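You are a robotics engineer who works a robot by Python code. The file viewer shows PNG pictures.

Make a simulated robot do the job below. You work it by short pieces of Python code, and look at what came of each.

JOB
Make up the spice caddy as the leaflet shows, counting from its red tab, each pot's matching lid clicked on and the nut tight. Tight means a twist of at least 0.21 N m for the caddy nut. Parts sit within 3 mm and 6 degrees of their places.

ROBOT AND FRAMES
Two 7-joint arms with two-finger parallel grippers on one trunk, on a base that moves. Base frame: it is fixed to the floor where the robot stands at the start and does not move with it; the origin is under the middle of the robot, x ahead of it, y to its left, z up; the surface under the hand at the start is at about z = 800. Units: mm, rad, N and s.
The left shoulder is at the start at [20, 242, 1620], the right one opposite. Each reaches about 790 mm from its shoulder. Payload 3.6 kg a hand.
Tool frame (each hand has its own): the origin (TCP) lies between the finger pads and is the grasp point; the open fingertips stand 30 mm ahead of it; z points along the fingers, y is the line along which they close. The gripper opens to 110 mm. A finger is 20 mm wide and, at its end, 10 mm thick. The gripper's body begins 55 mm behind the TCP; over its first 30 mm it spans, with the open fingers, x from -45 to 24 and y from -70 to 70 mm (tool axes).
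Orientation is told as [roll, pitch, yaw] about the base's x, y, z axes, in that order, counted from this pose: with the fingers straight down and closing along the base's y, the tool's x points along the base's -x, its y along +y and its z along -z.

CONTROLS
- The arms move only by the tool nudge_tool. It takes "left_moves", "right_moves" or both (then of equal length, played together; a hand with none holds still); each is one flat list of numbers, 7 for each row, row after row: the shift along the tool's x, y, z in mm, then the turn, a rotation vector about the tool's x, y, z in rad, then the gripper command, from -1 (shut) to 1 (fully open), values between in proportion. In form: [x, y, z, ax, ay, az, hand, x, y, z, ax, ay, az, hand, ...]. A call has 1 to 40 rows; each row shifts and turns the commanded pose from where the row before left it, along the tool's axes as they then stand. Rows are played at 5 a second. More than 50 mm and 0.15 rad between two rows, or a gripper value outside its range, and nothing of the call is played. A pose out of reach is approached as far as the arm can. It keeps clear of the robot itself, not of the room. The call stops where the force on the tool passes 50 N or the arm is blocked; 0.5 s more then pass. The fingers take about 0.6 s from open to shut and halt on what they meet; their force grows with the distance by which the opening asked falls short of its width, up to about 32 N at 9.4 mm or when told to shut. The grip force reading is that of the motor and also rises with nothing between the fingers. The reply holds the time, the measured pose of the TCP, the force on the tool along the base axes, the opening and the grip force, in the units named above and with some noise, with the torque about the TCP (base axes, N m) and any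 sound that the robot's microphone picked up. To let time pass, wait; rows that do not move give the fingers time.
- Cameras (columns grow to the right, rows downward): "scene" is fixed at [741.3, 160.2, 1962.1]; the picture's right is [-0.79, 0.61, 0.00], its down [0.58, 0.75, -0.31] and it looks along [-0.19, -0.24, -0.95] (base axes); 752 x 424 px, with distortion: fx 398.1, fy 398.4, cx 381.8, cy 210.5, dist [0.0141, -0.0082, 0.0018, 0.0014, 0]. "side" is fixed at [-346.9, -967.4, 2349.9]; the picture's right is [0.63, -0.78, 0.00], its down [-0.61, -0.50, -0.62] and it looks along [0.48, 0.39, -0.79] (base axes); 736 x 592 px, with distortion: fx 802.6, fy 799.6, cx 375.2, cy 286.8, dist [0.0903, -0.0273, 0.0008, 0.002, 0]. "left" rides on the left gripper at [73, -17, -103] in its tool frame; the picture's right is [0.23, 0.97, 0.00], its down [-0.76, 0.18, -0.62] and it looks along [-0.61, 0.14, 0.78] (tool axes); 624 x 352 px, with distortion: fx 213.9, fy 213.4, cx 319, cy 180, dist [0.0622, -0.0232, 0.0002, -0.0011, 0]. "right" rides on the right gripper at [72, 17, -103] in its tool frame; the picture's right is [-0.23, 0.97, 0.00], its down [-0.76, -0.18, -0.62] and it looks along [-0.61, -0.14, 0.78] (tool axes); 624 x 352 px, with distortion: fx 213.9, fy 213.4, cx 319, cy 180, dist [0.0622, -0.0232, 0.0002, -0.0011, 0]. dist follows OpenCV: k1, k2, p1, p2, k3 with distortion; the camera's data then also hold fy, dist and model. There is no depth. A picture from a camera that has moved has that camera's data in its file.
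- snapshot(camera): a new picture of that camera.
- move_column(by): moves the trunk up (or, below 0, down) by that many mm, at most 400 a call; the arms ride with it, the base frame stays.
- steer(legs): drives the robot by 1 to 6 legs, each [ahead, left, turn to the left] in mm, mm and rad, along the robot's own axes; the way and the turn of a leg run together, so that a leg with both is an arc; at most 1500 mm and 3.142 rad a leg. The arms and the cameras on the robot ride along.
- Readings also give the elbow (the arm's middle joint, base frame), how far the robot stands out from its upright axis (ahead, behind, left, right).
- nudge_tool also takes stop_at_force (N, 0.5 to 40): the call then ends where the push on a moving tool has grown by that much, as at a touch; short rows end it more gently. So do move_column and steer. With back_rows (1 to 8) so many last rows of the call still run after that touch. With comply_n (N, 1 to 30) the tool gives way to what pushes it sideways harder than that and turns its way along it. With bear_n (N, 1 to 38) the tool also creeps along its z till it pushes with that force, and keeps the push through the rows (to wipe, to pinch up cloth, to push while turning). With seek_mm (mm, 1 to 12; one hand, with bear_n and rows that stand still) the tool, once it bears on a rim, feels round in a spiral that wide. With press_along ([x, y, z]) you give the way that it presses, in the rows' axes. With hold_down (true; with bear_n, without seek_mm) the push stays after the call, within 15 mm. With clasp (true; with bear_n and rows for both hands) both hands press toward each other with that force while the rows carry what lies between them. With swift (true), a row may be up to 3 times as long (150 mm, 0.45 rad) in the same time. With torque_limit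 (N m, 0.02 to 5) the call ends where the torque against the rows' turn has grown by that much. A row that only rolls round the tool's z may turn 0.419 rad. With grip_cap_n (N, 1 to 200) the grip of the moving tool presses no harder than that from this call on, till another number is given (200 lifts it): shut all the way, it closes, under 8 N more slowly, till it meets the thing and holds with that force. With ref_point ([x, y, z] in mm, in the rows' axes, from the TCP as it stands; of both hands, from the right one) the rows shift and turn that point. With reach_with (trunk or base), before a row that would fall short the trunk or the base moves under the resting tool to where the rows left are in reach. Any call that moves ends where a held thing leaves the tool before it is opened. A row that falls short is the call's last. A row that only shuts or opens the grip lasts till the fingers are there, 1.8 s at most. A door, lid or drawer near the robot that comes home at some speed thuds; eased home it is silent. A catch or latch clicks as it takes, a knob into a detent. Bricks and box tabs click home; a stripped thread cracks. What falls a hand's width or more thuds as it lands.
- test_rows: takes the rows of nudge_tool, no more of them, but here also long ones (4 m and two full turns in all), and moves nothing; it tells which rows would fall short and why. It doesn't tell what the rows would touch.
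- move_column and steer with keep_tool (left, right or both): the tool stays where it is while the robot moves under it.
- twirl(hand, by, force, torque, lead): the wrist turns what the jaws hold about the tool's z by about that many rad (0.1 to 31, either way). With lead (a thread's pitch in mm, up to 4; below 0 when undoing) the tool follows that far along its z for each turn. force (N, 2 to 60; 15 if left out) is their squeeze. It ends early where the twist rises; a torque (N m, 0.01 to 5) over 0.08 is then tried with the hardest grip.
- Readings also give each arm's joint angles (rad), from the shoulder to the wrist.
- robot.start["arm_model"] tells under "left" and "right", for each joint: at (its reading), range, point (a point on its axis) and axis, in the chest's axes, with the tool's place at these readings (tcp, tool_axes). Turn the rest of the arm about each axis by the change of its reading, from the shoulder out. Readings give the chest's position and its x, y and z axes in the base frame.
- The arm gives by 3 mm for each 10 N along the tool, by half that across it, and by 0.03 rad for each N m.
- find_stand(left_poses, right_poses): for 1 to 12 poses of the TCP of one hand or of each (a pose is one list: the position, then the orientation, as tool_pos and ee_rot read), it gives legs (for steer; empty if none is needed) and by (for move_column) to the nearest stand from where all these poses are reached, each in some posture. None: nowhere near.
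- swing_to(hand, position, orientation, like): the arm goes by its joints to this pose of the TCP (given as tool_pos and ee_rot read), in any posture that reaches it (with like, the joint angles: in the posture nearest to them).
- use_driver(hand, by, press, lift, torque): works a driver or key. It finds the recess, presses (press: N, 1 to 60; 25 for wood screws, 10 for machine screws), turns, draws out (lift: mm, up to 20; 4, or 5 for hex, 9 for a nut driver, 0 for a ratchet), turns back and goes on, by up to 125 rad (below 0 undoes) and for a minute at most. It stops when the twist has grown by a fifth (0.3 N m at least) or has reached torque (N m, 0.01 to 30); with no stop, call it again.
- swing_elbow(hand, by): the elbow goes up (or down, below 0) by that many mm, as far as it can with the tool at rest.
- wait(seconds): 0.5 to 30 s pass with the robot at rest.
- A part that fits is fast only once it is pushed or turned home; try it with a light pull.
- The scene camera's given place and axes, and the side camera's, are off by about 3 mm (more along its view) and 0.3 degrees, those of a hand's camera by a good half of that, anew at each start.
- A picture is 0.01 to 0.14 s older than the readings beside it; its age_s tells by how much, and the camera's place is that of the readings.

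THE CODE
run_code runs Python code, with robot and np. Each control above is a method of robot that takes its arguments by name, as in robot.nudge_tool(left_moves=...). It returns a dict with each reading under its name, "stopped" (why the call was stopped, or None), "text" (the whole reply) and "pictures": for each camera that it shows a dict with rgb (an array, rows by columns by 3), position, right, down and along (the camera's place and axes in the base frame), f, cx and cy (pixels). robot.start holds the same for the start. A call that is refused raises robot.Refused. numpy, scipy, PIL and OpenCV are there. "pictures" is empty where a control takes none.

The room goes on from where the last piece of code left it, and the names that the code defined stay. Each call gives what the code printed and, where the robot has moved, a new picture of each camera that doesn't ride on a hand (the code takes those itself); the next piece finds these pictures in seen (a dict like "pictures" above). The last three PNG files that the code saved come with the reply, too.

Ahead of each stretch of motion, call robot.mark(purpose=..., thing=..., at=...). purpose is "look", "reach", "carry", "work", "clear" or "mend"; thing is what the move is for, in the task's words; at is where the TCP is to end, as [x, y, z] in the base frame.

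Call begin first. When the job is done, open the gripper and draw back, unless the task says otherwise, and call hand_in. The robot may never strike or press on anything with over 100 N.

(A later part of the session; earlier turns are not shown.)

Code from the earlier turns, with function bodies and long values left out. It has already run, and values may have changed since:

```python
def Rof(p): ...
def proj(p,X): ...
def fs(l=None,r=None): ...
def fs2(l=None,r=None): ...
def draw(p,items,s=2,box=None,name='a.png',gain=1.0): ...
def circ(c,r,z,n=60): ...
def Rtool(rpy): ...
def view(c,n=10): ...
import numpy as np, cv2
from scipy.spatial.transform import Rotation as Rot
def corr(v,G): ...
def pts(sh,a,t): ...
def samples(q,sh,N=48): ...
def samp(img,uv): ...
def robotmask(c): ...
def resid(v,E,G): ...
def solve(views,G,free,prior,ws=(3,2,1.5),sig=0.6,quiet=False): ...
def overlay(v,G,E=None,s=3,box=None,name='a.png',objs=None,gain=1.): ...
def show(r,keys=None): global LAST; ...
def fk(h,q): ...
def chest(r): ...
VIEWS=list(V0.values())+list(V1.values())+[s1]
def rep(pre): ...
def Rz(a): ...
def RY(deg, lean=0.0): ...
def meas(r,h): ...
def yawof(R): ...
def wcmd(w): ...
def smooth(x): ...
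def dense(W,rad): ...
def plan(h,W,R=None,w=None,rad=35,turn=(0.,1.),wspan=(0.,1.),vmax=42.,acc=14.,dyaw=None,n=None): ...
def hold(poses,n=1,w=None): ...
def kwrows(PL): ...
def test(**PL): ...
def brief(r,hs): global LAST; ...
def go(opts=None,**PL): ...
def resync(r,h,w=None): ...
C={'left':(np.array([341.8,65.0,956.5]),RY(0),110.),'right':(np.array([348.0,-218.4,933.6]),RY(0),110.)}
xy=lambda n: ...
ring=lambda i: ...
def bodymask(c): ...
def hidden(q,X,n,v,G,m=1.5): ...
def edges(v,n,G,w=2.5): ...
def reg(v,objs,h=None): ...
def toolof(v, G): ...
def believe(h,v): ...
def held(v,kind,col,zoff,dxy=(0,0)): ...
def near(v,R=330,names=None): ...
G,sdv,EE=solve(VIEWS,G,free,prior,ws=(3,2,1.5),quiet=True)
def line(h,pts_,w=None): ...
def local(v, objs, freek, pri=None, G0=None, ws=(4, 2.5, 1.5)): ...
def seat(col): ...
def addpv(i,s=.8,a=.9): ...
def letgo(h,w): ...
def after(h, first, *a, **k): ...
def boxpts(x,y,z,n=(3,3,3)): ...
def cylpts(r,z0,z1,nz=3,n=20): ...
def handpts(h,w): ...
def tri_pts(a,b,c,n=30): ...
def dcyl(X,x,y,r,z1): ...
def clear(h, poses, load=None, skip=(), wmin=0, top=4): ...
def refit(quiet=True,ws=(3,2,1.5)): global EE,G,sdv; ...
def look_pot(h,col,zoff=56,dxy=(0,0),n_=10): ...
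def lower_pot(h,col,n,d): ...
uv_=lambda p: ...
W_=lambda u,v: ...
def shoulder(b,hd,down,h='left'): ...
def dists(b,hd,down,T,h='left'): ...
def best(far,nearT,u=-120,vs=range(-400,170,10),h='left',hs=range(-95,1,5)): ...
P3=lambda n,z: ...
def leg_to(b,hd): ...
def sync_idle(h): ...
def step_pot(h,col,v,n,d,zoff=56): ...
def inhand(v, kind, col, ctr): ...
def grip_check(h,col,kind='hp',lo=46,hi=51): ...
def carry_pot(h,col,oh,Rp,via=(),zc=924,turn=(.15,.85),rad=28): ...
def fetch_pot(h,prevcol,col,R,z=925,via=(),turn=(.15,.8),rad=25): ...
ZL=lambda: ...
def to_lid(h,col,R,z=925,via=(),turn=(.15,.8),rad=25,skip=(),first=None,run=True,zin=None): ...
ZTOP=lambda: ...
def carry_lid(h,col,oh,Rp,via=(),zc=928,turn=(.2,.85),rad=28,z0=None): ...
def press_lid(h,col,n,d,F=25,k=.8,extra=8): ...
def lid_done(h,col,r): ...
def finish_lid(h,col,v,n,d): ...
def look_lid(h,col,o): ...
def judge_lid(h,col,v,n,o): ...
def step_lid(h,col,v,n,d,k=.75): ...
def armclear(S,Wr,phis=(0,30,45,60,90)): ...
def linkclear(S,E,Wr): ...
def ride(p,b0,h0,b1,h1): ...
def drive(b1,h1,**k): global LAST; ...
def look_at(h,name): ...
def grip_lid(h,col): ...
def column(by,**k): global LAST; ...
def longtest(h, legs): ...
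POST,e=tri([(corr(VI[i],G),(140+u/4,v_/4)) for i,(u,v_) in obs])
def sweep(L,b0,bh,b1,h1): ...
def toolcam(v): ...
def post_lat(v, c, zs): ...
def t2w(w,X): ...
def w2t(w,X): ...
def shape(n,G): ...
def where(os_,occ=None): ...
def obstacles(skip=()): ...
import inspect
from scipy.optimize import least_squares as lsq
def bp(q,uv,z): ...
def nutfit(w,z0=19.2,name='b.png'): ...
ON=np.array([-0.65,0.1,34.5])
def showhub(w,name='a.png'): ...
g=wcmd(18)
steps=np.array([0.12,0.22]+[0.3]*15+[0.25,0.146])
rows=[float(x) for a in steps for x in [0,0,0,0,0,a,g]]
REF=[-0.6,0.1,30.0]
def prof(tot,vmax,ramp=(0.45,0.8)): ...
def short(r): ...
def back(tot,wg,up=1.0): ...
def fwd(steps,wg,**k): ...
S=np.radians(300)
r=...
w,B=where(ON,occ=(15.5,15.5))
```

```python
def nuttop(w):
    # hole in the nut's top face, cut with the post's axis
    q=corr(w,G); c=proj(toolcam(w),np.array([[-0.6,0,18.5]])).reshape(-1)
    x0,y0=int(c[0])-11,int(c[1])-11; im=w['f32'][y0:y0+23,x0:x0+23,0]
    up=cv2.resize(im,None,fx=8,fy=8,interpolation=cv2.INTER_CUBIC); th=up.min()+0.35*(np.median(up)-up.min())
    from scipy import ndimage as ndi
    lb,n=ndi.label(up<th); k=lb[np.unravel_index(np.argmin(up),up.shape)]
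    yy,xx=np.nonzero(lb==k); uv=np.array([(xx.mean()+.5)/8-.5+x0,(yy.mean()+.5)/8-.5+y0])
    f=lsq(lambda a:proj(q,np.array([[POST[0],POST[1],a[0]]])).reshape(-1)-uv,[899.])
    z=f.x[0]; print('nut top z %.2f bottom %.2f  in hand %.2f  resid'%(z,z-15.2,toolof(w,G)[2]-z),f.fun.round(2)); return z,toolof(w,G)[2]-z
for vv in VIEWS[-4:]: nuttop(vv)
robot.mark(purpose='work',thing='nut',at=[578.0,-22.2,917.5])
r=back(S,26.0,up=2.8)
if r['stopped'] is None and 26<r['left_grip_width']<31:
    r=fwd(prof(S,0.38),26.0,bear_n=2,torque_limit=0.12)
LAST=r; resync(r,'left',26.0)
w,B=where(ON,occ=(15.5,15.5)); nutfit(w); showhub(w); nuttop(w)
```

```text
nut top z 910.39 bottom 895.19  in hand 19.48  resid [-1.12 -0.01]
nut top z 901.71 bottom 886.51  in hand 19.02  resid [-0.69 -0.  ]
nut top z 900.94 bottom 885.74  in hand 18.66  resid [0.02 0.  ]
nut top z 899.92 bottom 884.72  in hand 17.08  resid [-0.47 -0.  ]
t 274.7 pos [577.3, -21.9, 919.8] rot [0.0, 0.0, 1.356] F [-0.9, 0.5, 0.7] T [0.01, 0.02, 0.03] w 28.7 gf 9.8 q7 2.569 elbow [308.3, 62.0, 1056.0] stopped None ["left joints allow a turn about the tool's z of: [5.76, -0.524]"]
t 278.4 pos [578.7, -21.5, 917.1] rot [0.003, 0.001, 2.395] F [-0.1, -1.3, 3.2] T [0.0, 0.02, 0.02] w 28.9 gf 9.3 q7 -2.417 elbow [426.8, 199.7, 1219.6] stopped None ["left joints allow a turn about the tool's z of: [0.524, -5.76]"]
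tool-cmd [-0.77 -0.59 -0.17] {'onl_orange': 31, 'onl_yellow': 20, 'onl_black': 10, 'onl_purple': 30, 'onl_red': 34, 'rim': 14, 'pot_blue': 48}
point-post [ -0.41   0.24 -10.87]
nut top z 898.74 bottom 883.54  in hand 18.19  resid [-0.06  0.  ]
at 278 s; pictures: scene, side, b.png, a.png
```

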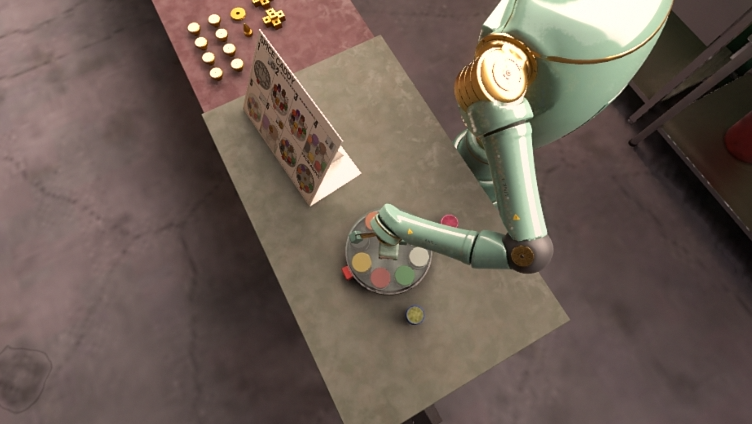

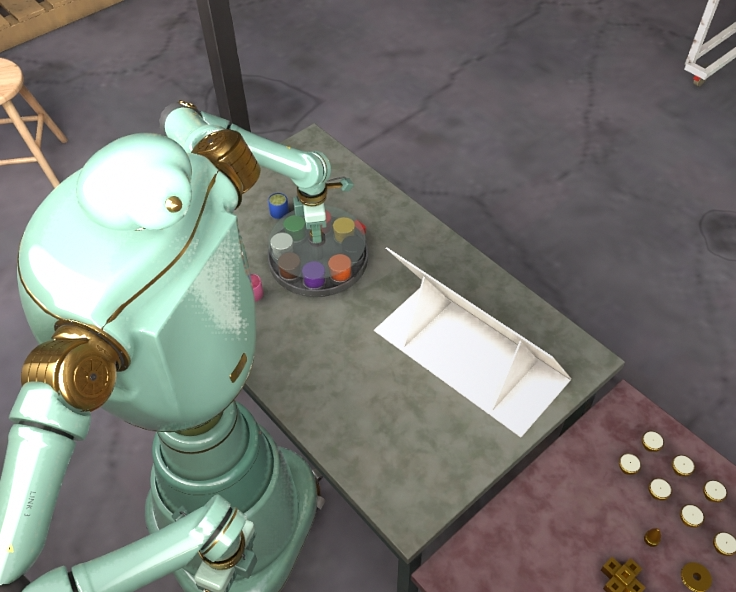

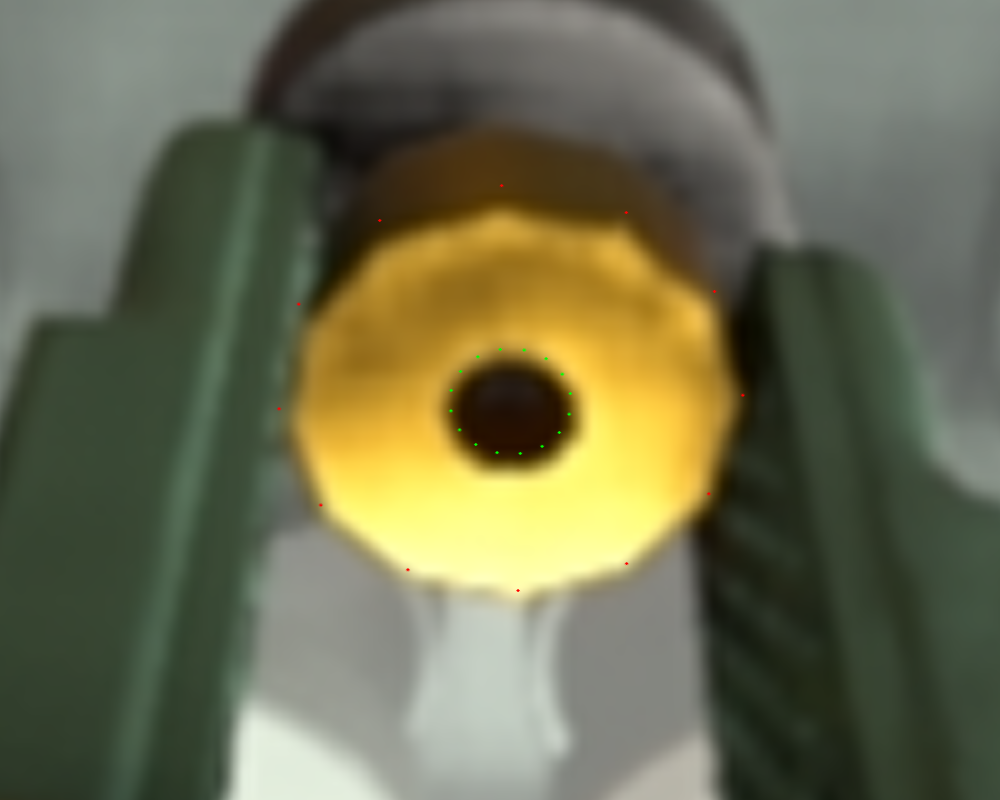

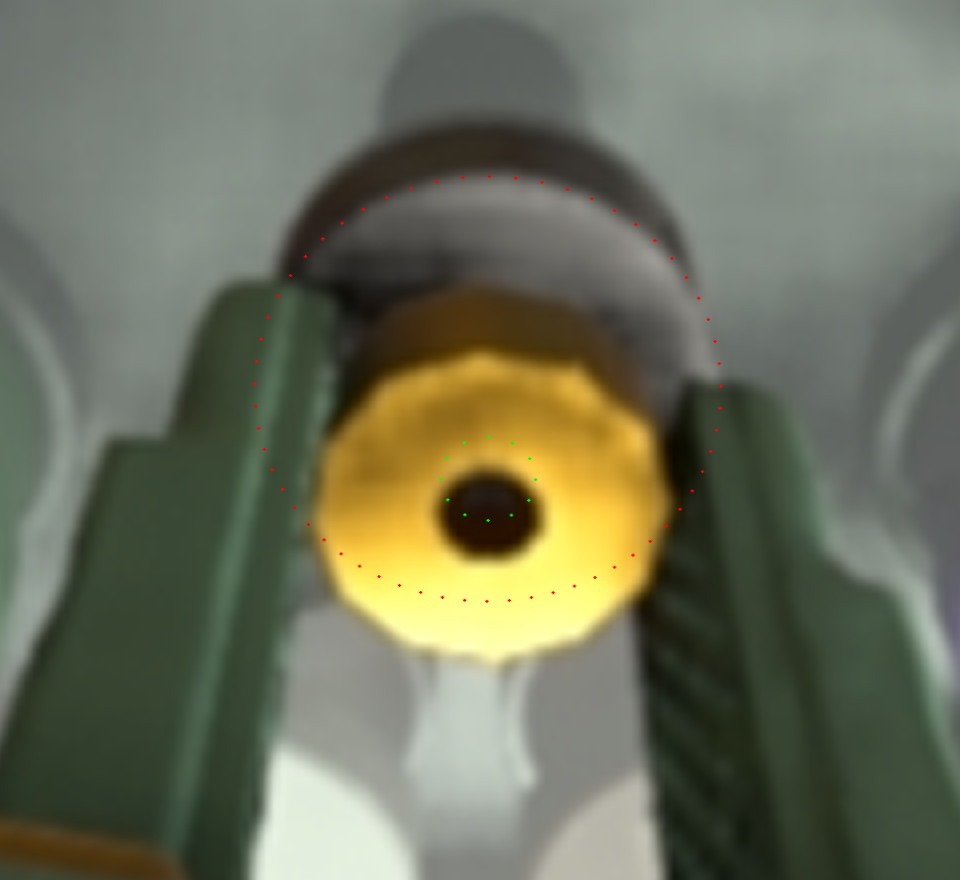

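```python
robot.mark(purpose='work',thing='nut',at=[578.0,-22.2,916.3])
r=back(S,26.0,up=1.6)
if r['stopped'] is None and 26<r['left_grip_width']<31:
    r=fwd(prof(S,0.36),26.0,bear_n=2,torque_limit=0.1)
LAST=r; resync(r,'left',26.0)
w,B=where(ON,occ=(15.5,15.5)); showhub(w); nuttop(w)
```

```text
t 282.8 pos [578.2, -23.1, 918.1] rot [0.001, 0.0, 1.354] F [-2.0, 0.5, 0.5] T [0.01, 0.04, 0.04] w 28.5 gf 9.4 q7 2.527 elbow [304.9, 42.5, 1051.5] stopped None ["left joints allow a turn about the tool's z of: [5.76, -0.524]"]
t 286.6 pos [577.4, -21.5, 916.2] rot [0.002, 0.004, 2.399] F [-0.5, -2.1, -0.2] T [0.01, 0.0, 0.01] w 28.8 gf 9.6 q7 -2.424 elbow [421.3, 197.5, 1212.0] stopped None ["left joints allow a turn about the tool's z of: [0.524, -5.76]"]
tool-cmd [ 0.58 -0.52 -0.73] {'onl_orange': 31, 'onl_yellow': 20, 'onl_black': 10, 'onl_purple': 30, 'onl_red': 33, 'rim': 14, 'pot_blue': 48}
point-post [ -0.44   0.33 -12.23]
nut top z 898.15 bottom 882.95  in hand 17.32  resid [ 0. -0.]
at 287 s; pictures: scene, side, a.png
```

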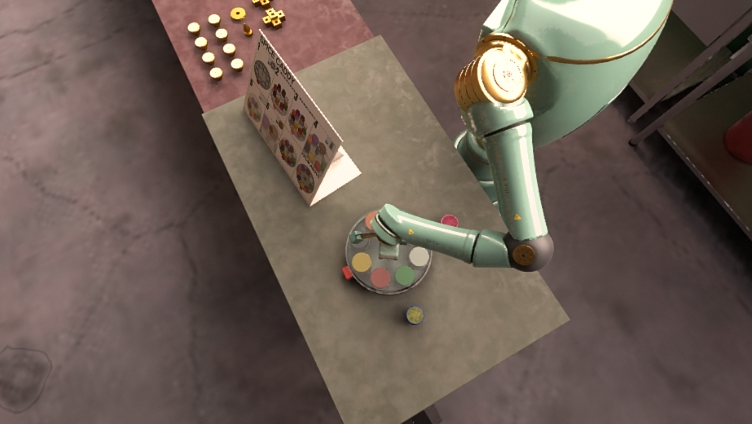

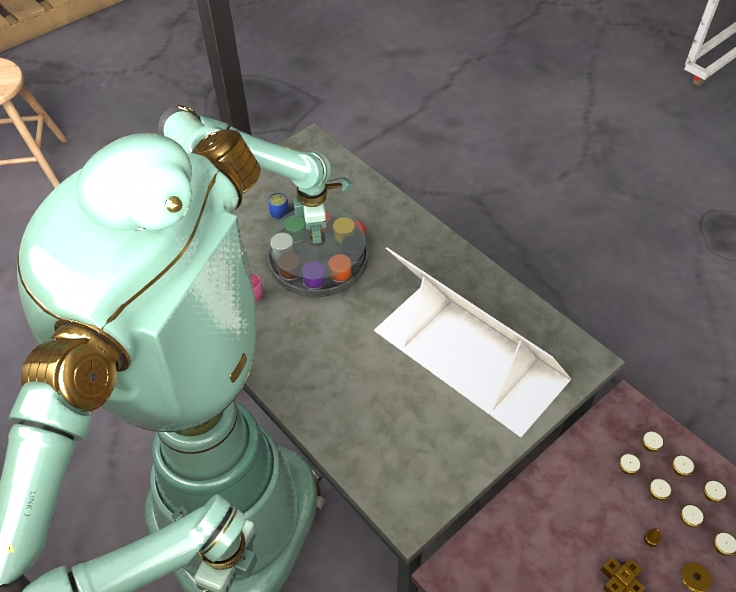

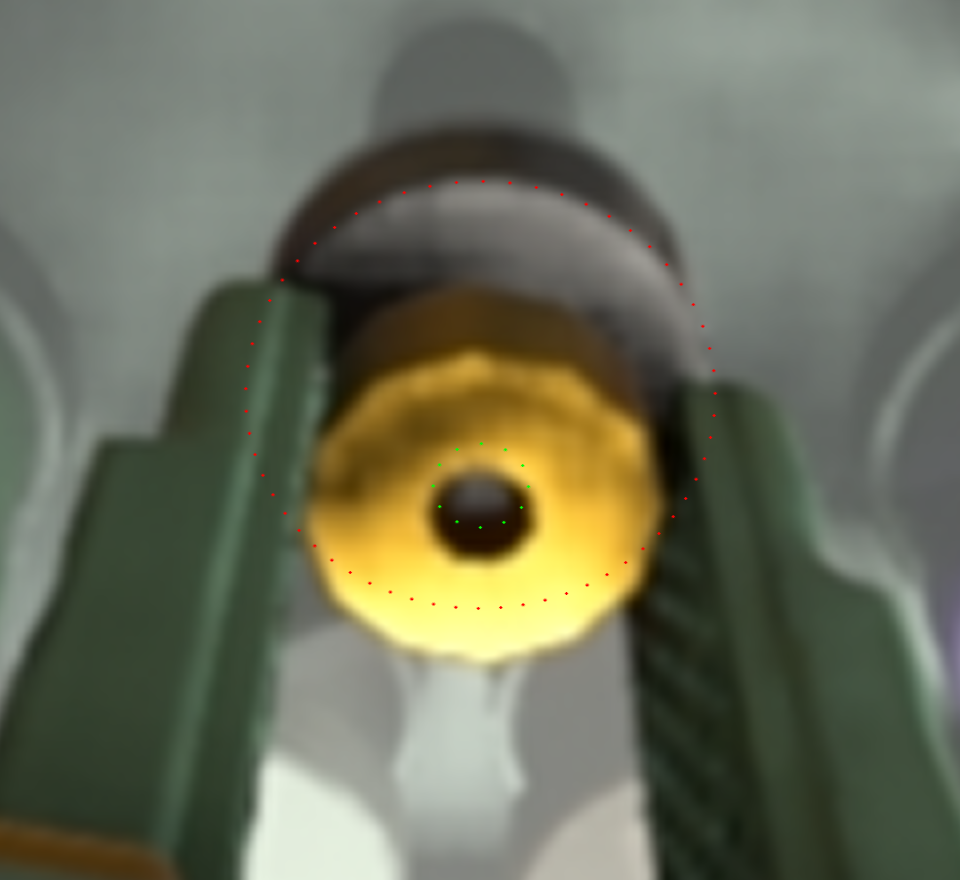

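```python
robot.mark(purpose='work',thing='nut',at=[578.0,-22.2,915.3])
r=back(S,26.3,up=1.2)
if r['stopped'] is None and 26<r['left_grip_width']<31:
    r=fwd(prof(S,0.27),26.3,bear_n=2,torque_limit=0.1)
LAST=r; resync(r,'left',26.3)
w,B=where(ON,occ=(15.5,15.5)); nutfit(w); showhub(w); nuttop(w)
```

```text
t 291.0 pos [577.6, -21.4, 916.7] rot [0.002, 0.003, 1.356] F [-2.8, -0.3, -0.3] T [-0.02, 0.0, 0.02] w 28.8 gf 6.6 q7 2.541 elbow [306.8, 56.6, 1055.3] stopped None ["left joints allow a turn about the tool's z of: [5.76, -0.524]"]
t 295.2 pos [578.8, -22.2, 914.0] rot [0.002, -0.003, -3.0] F [-1.7, 1.1, 0.2] T [-0.02, -0.01, -0.04] w 29.4 gf 8.0 q7 -1.567 elbow [407.2, 191.3, 1194.8] stopped stopped in row 19 (left hand): the torque grew by the amount asked; the commanded pose is now the measured one ["left joints allow a turn about the tool's z of: [1.396, -4.887]"]
tool-cmd [ 0.19 -0.   -1.27] {'onl_orange': 22, 'onl_yellow': 23, 'onl_black': 28, 'onl_white': 32, 'onl_red': 19, 'rim': 13}
point-post [  0.24   0.05 -14.93]
nut top z 897.43 bottom 882.23  in hand 15.30  resid [0.29 0.  ]
at 295 s; pictures: scene, side, b.png, a.png
```

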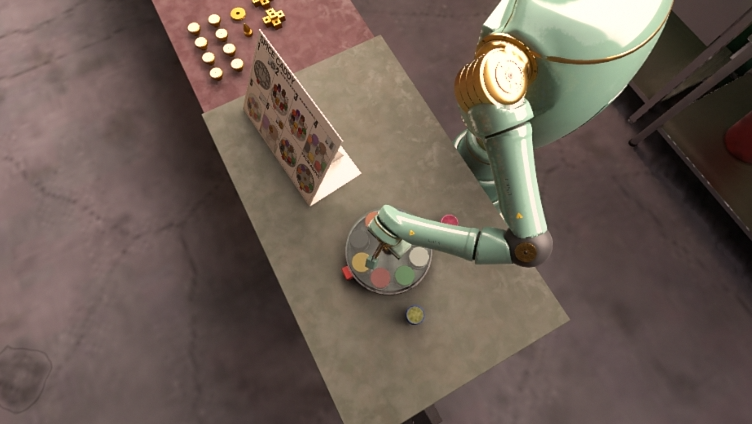

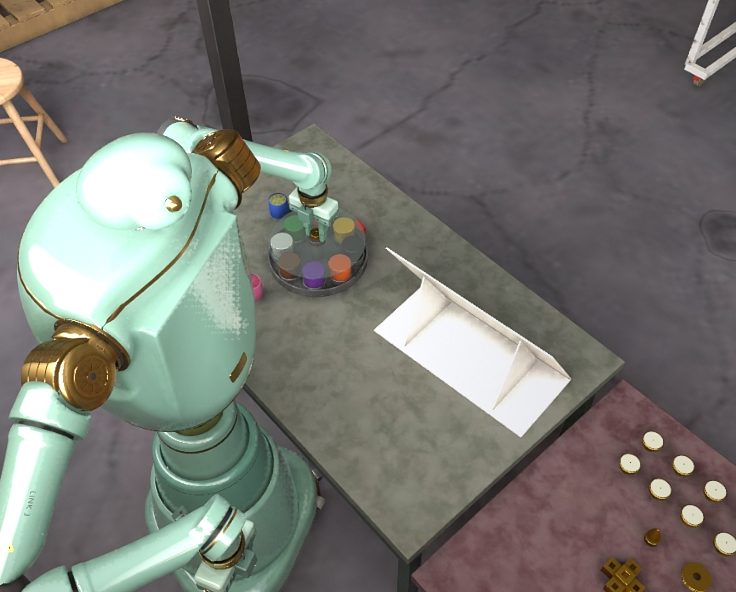

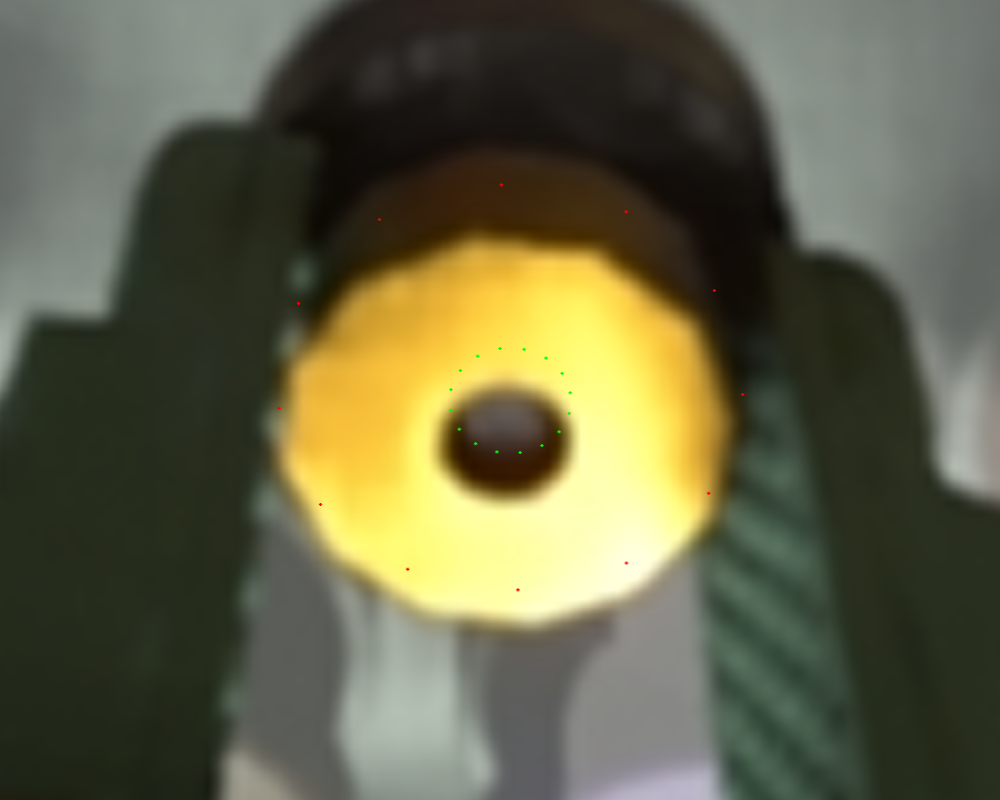

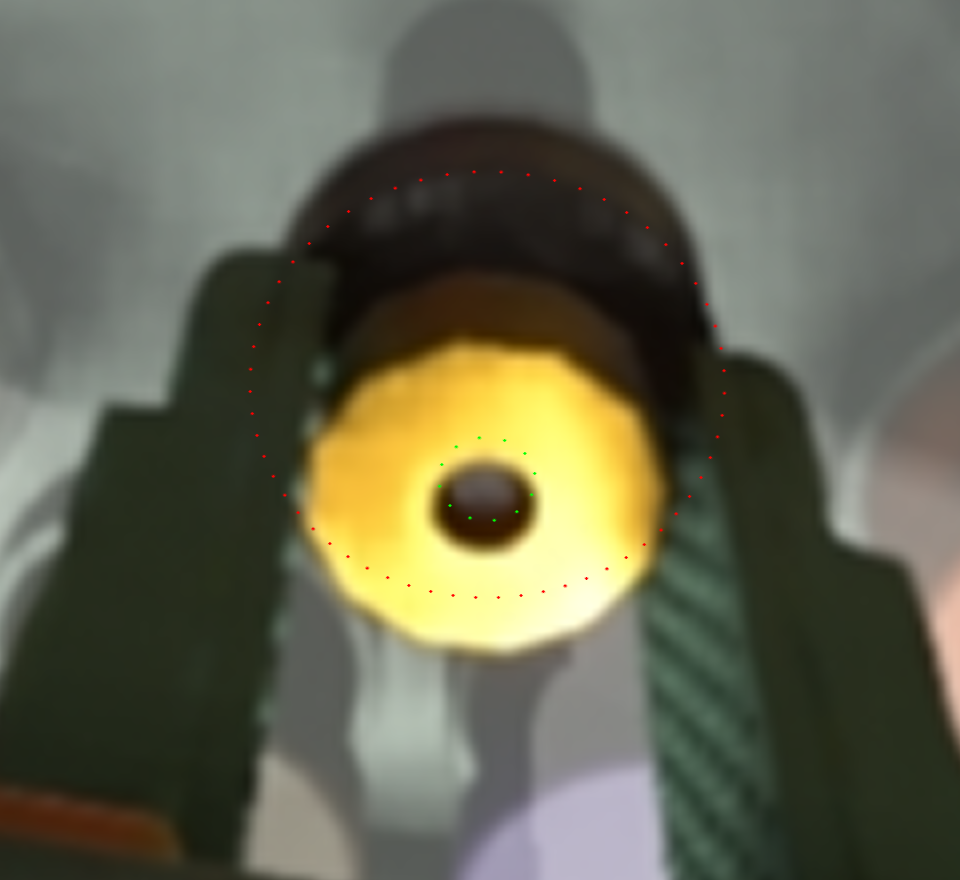

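```python
qt=toolcam(w); c=proj(qt,np.array([[0,0,19.2]])).reshape(-1); o=np.array([int(c[0])-50,int(c[1])-40])
vs=np.array([(480,235),(600,250),(697,320),(715,515),(545,628),(430,615),(340,555),(280,465),(287,368),(360,277)])/10+o
P_=np.array([lsq(lambda a:proj(qt,np.array([[a[0],a[1],15.8]])).reshape(-1)-u,[0.,0.]).x for u in vs])
cc=lsq(lambda a:np.hypot(*(P_-a[:2]).T)-a[2],[0,0,15]).x; print(cc.round(2))
an=np.arctan2(*(P_-cc[:2]).T[::-1]); dphi=np.angle(np.exp(12j*(an-np.radians(15))).mean())/12; print('flats off by',np.degrees(dphi))
assert -0.26<dphi<0
robot.mark(purpose='work',thing='nut',at=[578.0,-22.2,915.7])
rows=[0,0,0,0,0,0,wcmd(35)]+[0,0,-3,0,0,max(dphi,-0.145),wcmd(35)]+[0,0,0,0,0,0,wcmd(35)]+[0,0,0,0,0,0,wcmd(18)]
r=robot.nudge_tool(left_moves=[float(x) for x in rows],ref_point=REF); short(r)
LAST=r; resync(r,'left',18)
w,B=where(ON,occ=(15.5,15.5)); nutfit(w); showhub(w); nuttop(w)
```

```text
[-1.16  0.16 14.91]
flats off by -5.790876088381631
t 296.6 pos [578.4, -21.8, 916.5] rot [0.0, -0.004, -2.897] F [0.2, 2.3, 0.2] T [0.05, 0.04, 0.0] w 28.3 gf 31.2 q7 -1.48 elbow [392.0, 185.1, 1176.1] stopped None ["left joints allow a turn about the tool's z of: [1.571, -4.887]"]
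tool-cmd [ 0.74 -0.33 -0.29] {'onl_orange': 18, 'onl_yellow': 22, 'onl_black': 30, 'onl_white': 29, 'onl_red': 18, 'rim': 15}
point-post [  0.46   0.06 -11.5 ]
nut top z 897.35 bottom 882.15  in hand 18.85  resid [0.21 0.  ]
at 297 s; pictures: scene, side, b.png, a.png
```

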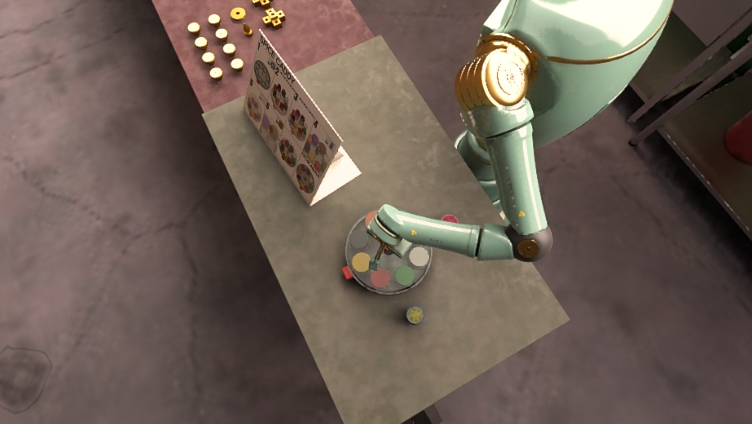

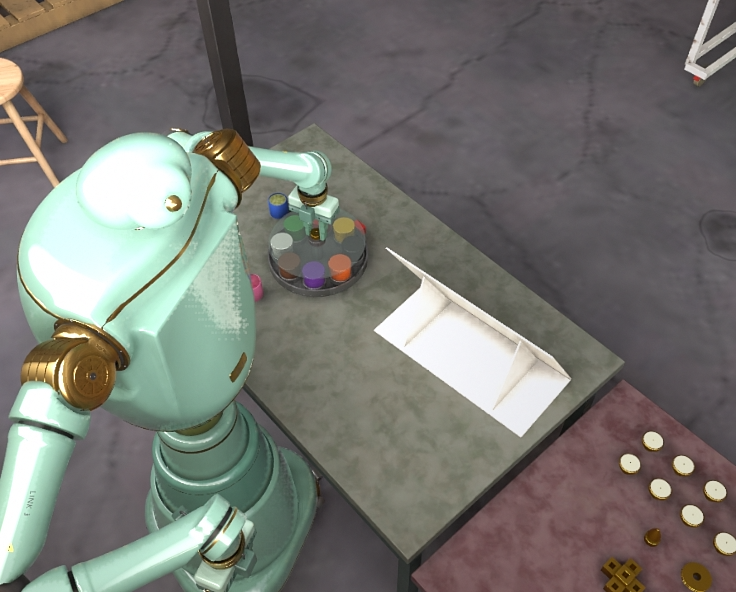

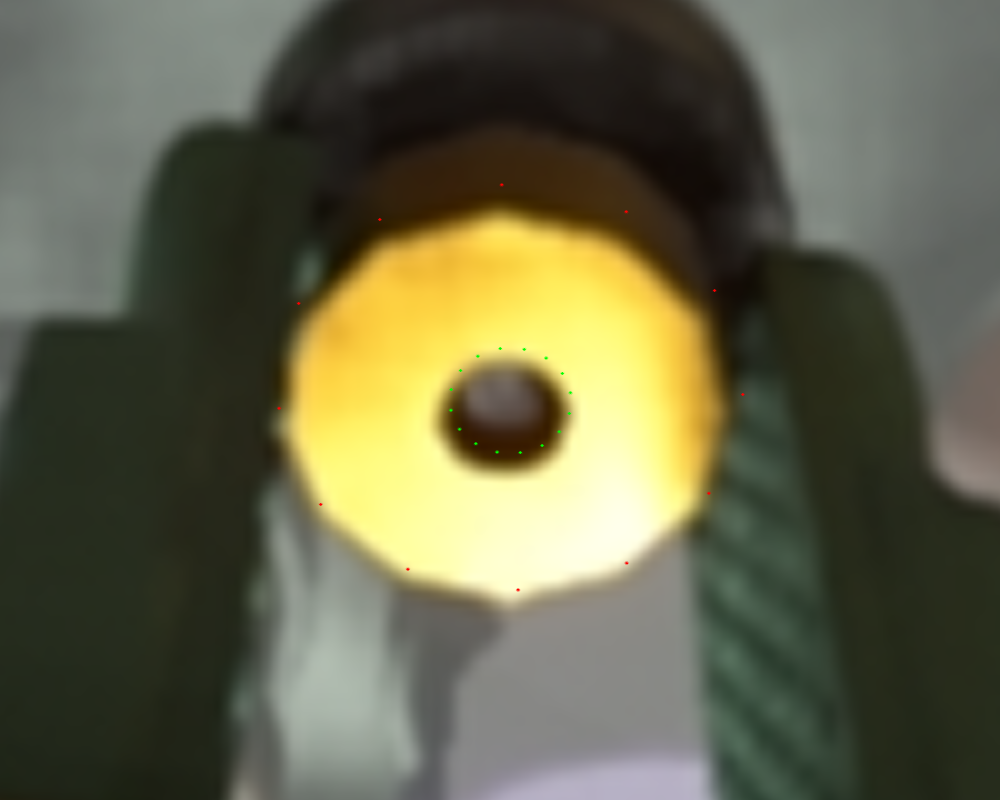

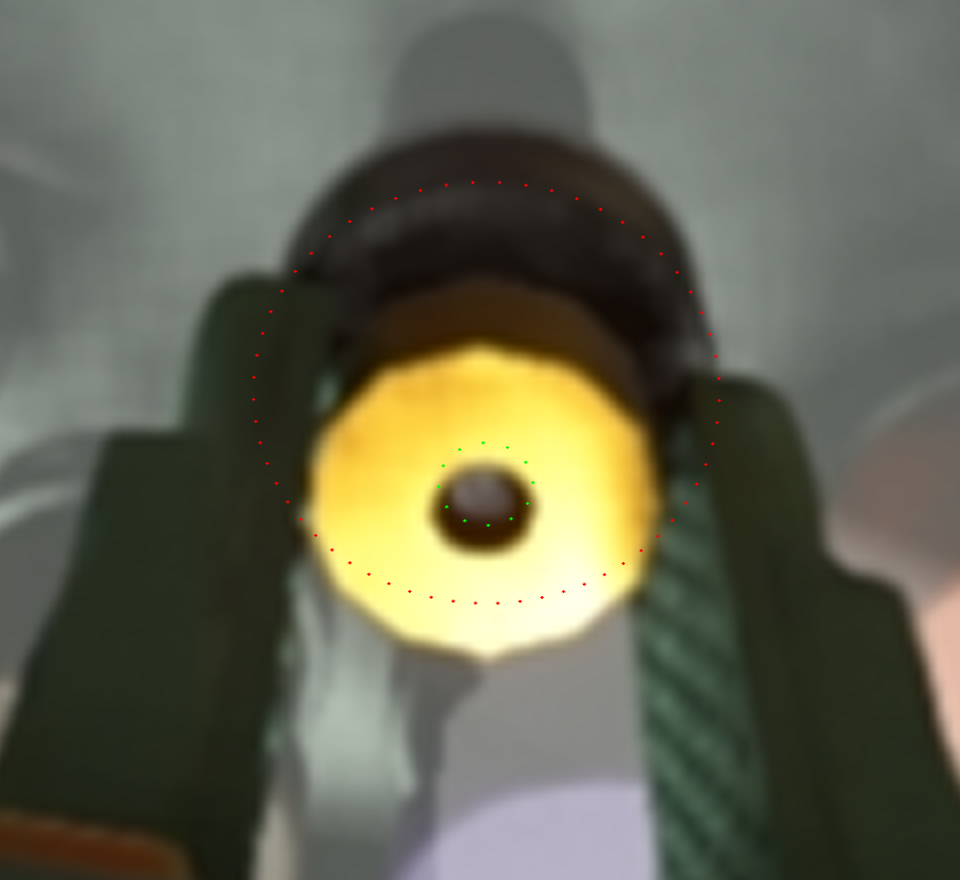

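```python
robot.mark(purpose='work',thing='nut',at=[578.0,-22.2,915.8])
r=fwd([0.005,0.01]+[0.016]*30,18,bear_n=12,torque_limit=0.28)
LAST=r; resync(r,'left',18)
w,B=where(ON,occ=(15.5,15.5)); nutfit(w); showhub(w); nuttop(w)
print(r['text'][:330])
```

```text
t 303.0 pos [578.3, -22.1, 916.1] rot [0.0, 0.002, -3.136] F [0.6, 1.7, 0.9] T [-0.05, 0.09, -0.03] w 28.4 gf 32.0 q7 -1.707 elbow [398.3, 189.3, 1184.9] stopped stopped in row 18 (left hand): the torque grew by the amount asked; the commanded pose is now the measured one ["left joints allow a turn about the tool's z of: [1.222, -5.061]"]
tool-cmd [ 0.74  0.08 -0.18] {'onl_orange': 31, 'onl_yellow': 21, 'onl_black': 29, 'onl_white': 31, 'onl_red': 21, 'rim': 13, 'pot_blue': 12}
point-post [  0.62   0.1  -11.79]
nut top z 897.87 bottom 882.67  in hand 18.05  resid [ 0.16 -0.  ]
time_s: 303.0
left_tool_pos: [578.3, -22.1, 916.1]
left_ee_rot: [0.0, 0.002, -3.136]
left_force: [0.6, 1.7, 0.9]
left_wrist_torque: [-0.05, 0.09, -0.03]
left_grip_width: 28.4
left_grip_force: 32.0
left_joint angles: [-0.993, 0.457, 0.73, 2.08, 1.346, -1.627, -1.707]
left_elbow: [398.3, 189.3, 1184.9]
right_tool_pos: [-146.1, -49
at 303 s; pictures: scene, side, b.png, a.png
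```

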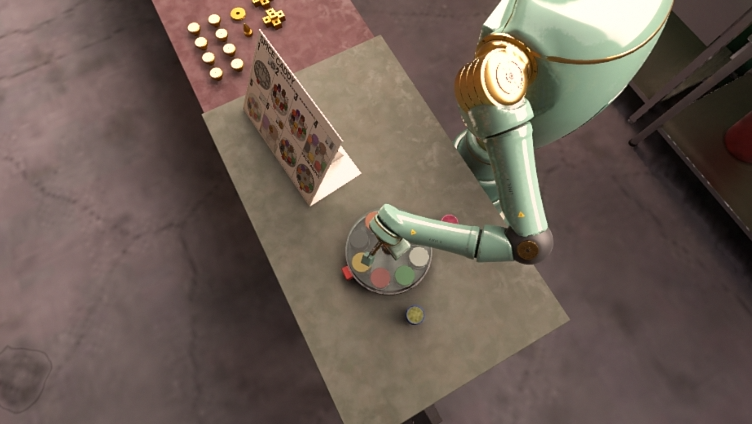

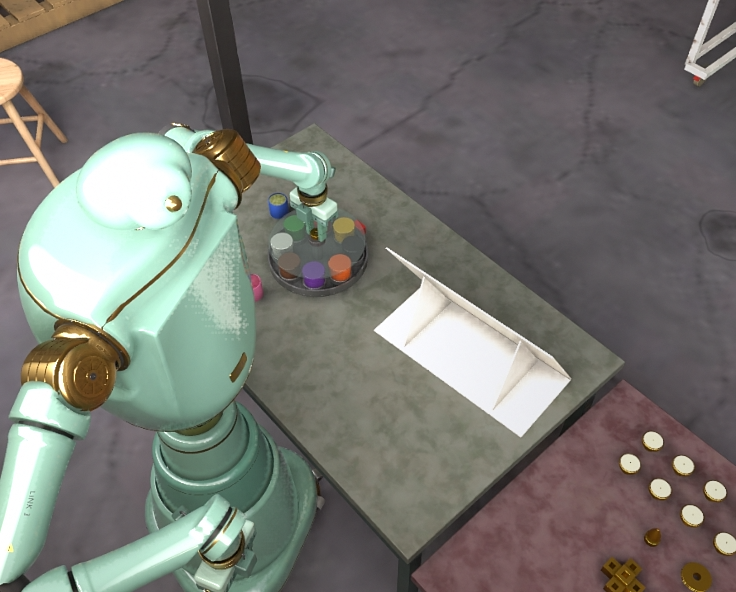

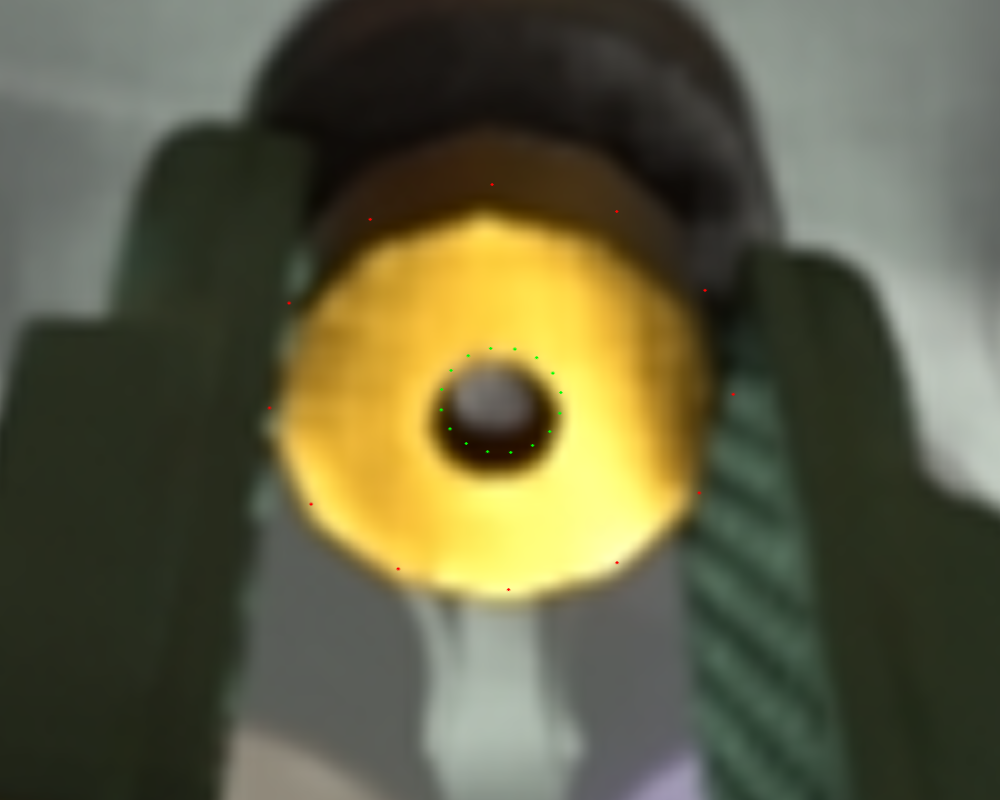

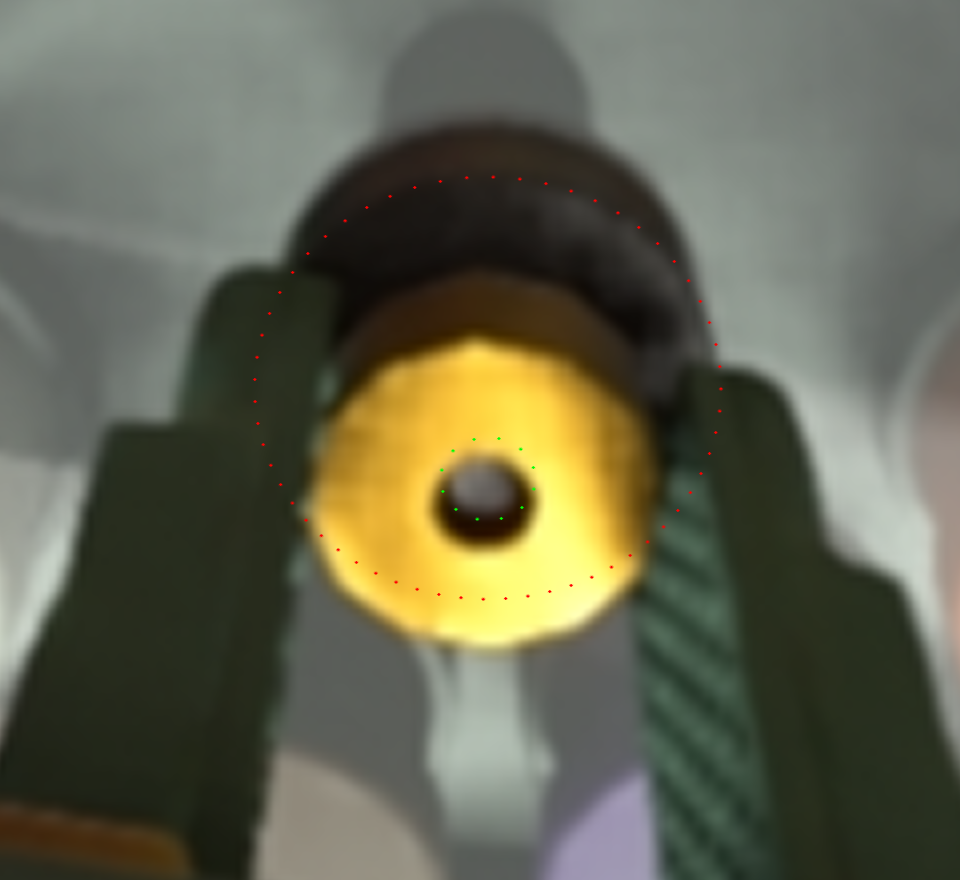

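```python
robot.mark(purpose='work',thing='nut',at=[578.3,-22.1,915.8])
r=fwd([0.014]*5,18,bear_n=12,torque_limit=0.37)
r2=robot.wait(seconds=0.5); short(r2)
LAST=r2; resync(r2,'left',18)
w,B=where(ON,occ=(15.5,15.5)); nutfit(w); showhub(w); nuttop(w)
```

```text
t 305.0 pos [578.9, -22.9, 916.4] rot [-0.004, 0.001, 3.094] F [-1.3, 3.3, 11.0] T [0.0, 0.02, 0.31] w 28.4 gf 32.5 q7 -1.752 elbow [401.5, 188.6, 1188.0] stopped None ["left joints allow a turn about the tool's z of: [1.222, -5.061]"]
t 305.5 pos [578.9, -22.9, 916.4] rot [-0.003, 0.002, 3.086] F [-0.8, 1.9, 11.4] T [0.04, 0.05, 0.31] w 28.4 gf 32.2 q7 -1.761 elbow [399.0, 188.9, 1185.9] stopped None []
tool-cmd [ 0.    0.35 -0.65] {'onl_orange': 32, 'onl_yellow': 20, 'onl_black': 27, 'onl_white': 21, 'onl_red': 22, 'rim': 14, 'pot_blue': 22}
point-post [  0.62  -0.07 -12.05]
nut top z 897.57 bottom 882.37  in hand 18.17  resid [-0.03 -0.  ]
at 305 s; pictures: scene, side, b.png, a.png
```

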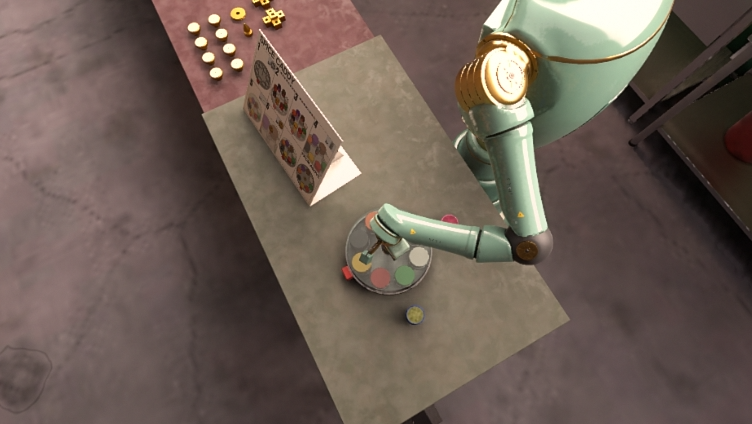

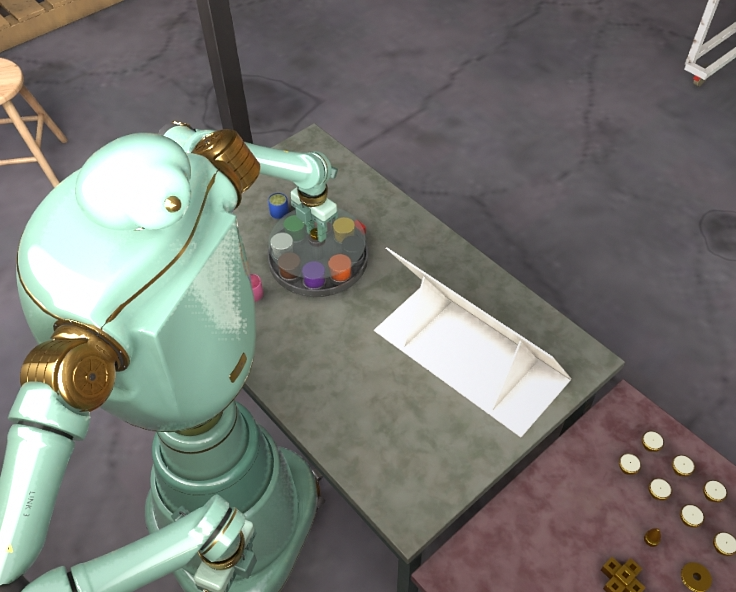

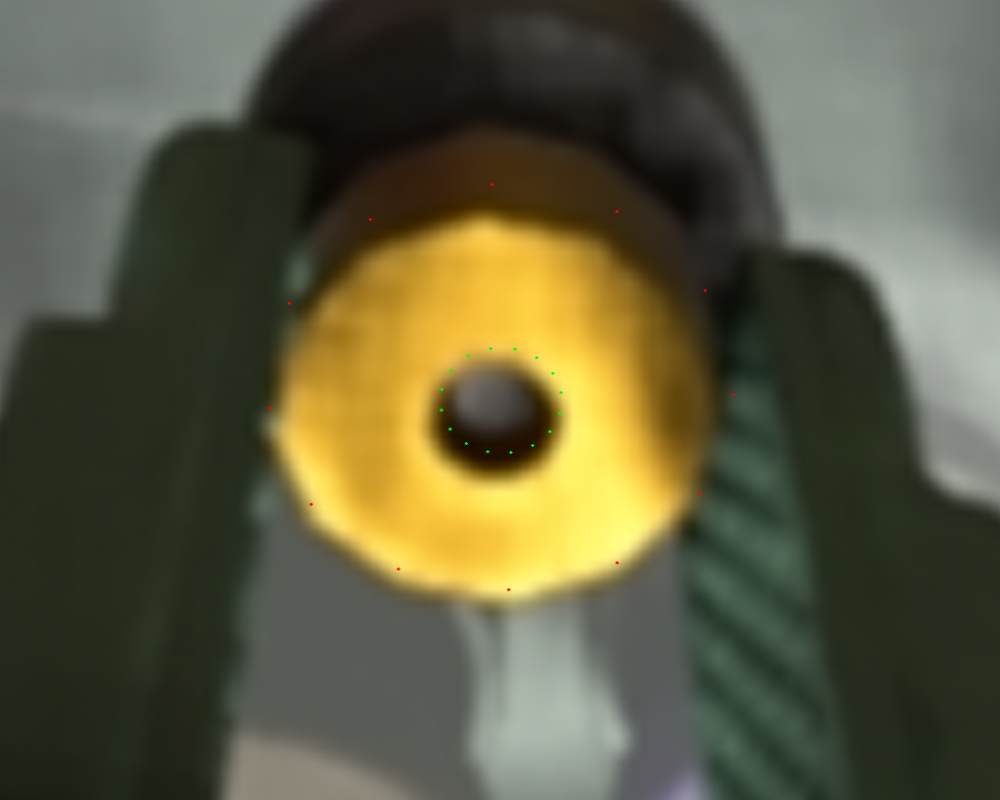

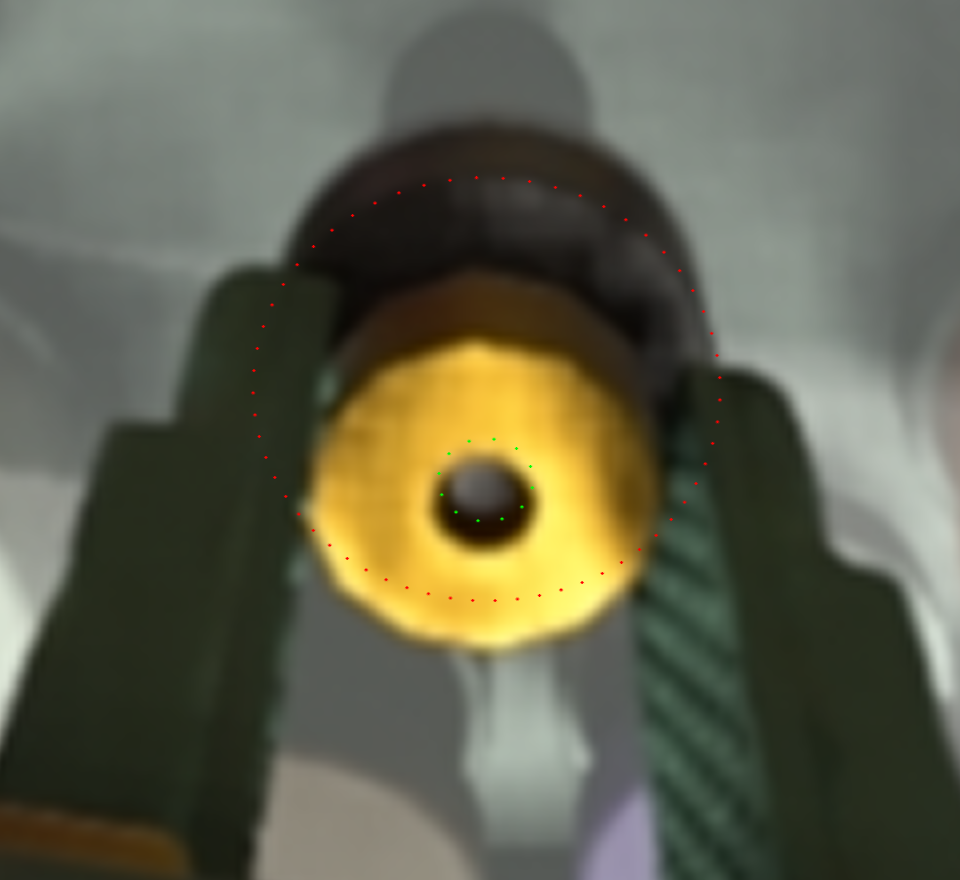

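```python
believe('left',w)
# the commanded pose lies about 3.5 mm deeper than the hand stands (11 N of push)
C['left']=(C['left'][0]-[0,0,3.5],C['left'][1],18.0)
p0=C['left'][0]
first=[(p0+[0,0,3.5],C['left'][1],50.0)]
first=hold(first,1)
end=np.array([520.,110.,1040.])
p=after('left',first,[p0+[0,0,70],end],R=RY(262),w=80,turn=(0.25,1.0),wspan=(0.0,0.6))
print(np.array([[*x[0],yawof(x[1]),x[2]] for x in p]).round(0)); test(left=p); clear('left',p[2:],wmin=50)
```

```text
[[ 579.  -23.  916.  177.   50.]
 [ 579.  -23.  916.  177.   50.]
 [ 579.  -23.  922.  177.   52.]
 [ 579.  -23.  943.  177.   56.]
 [ 576.  -17.  970.  177.   63.]
 [ 571.   -5.  985. -175.   68.]
 [ 566.    6.  993. -168.   71.]
 [ 561.   17.  999. -160.   74.]
 [ 557.   27. 1004. -152.   77.]
 [ 553.   37. 1008. -145.   80.]
 [ 548.   46. 1012. -137.   80.]
 [ 544.   56. 1017. -130.   80.]
 [ 539.   66. 1021. -122.   80.]
 [ 535.   77. 1026. -114.   80.]
 [ 529.   90. 1031. -107.   80.]
 [ 523.  104. 1038. -100.   80.]
 [ 520.  110. 1040.  -98.   80.]]
Traceback (most recent call last):
  File "code98", line 9, in <module>
    print(np.array([[*x[0],yawof(x[1]),x[2]] for x in p]).round(0)); test(left=p); clear('left',p[2:],wmin=50)
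                                                                     ~~~~^^^^^^^^
TypeError: 'list' object is not callable
at 305 s; pictures: none, as the robot has not moved
```

```python
def torows(h,poses):
    pp,RR=C[h][0],C[h][1]; out=[]
    for P1,R1,w1 in poses:
        out+=list(RR.T@(P1-pp))+list(Rot.from_matrix(RR.T@R1).as_rotvec())+[wcmd(w1)]; pp,RR=P1,R1
    return [float(x) for x in out]
rw=torows('left',p); print(np.array(rw).reshape(-1,7).round(2))
t_=robot.test_rows(left_moves=rw)['text']; print(t_[:300])
assert 'every row is in reach' in t_
robot.mark(purpose='clear',thing='nut',at=[float(x) for x in end])
r=robot.nudge_tool(left_moves=rw); short(r); LAST=r; resync(r,'left',80)
wf=view('left',14); draw(wf,[],s=2,name='a.png')
sc=view('scene',10); draw(sc,[],s=7,box=(320,185,470,335),name='b.png')
sd=view('side',10); draw(sd,[],s=7,box=(245,180,395,310),name='c.png');
```

```text
[[ 1.000e-02 -1.000e-02 -3.500e+00  0.000e+00  0.000e+00  0.000e+00
  -9.000e-02]
 [ 0.000e+00  0.000e+00  0.000e+00  0.000e+00  0.000e+00  0.000e+00
  -9.000e-02]
 [ 1.000e-02 -2.000e-02 -6.750e+00  0.000e+00  0.000e+00  0.000e+00
  -6.000e-02]
 [ 4.000e-02 -6.000e-02 -2.025e+01  0.000e+00  0.000e+00  0.000e+00
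   2.000e-02]
 [-2.670e+00 -5.400e+00 -2.702e+01 -0.000e+00 -0.000e+00 -1.000e-02
   1.400e-01]
 [-5.840e+00 -1.175e+01 -1.511e+01 -0.000e+00 -0.000e+00 -1.300e-01
   2.300e-01]
 [-4.020e+00 -1.168e+01 -8.430e+00 -0.000e+00 -0.000e+00 -1.300e-01
   2.900e-01]
 [-2.310e+00 -1.140e+01 -5.850e+00 -0.000e+00 -0.000e+00 -1.300e-01
   3.500e-01]
 [-7.600e-01 -1.113e+01 -4.560e+00 -0.000e+00 -0.000e+00 -1.300e-01
   4.000e-01]
 [ 6.900e-01 -1.073e+01 -4.260e+00 -0.000e+00 -0.000e+00 -1.300e-01
   4.500e-01]
 [ 2.070e+00 -1.041e+01 -4.200e+00 -0.000e+00 -0.000e+00 -1.300e-01
   4.500e-01]
 [ 3.460e+00 -1.015e+01 -4.250e+00 -0.000e+00 -0.000e+00 -1.300e-01
   4.500e-01]
 [ 4.950e+00 -9.970e+00 -4.410e+00 -0.000e+00 -0.000e+00 -1.300e-01
   4.500e-01]
 [ 6.690e+00 -9.920e+00 -4.750e+00 -0.000e+00 -0.000e+00 -1.300e-01
   4.500e-01]
 [ 9.050e+00 -1.020e+01 -5.420e+00 -0.000e+00 -0.000e+00 -1.300e-01
   4.500e-01]
 [ 1.197e+01 -1.035e+01 -6.290e+00 -0.000e+00 -0.000e+00 -1.200e-01
   4.500e-01]
 [ 5.200e+00 -3.510e+00 -2.500e+00 -0.000e+00 -0.000e+00 -4.000e-02
   4.500e-01]]
every row is in reach
t 309.2 pos [521.8, 110.6, 1040.1] rot [0.003, -0.006, -1.721] F [-0.6, 0.1, 0.5] T [0.0, -0.02, 0.02] w 79.4 gf 0.0 q7 -0.536 elbow [247.6, 185.3, 1170.9] stopped None ["left joints allow a turn about the tool's z of: [2.618, -3.491]"]
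at 309 s; pictures: scene, side, a.png, b.png, c.png
```

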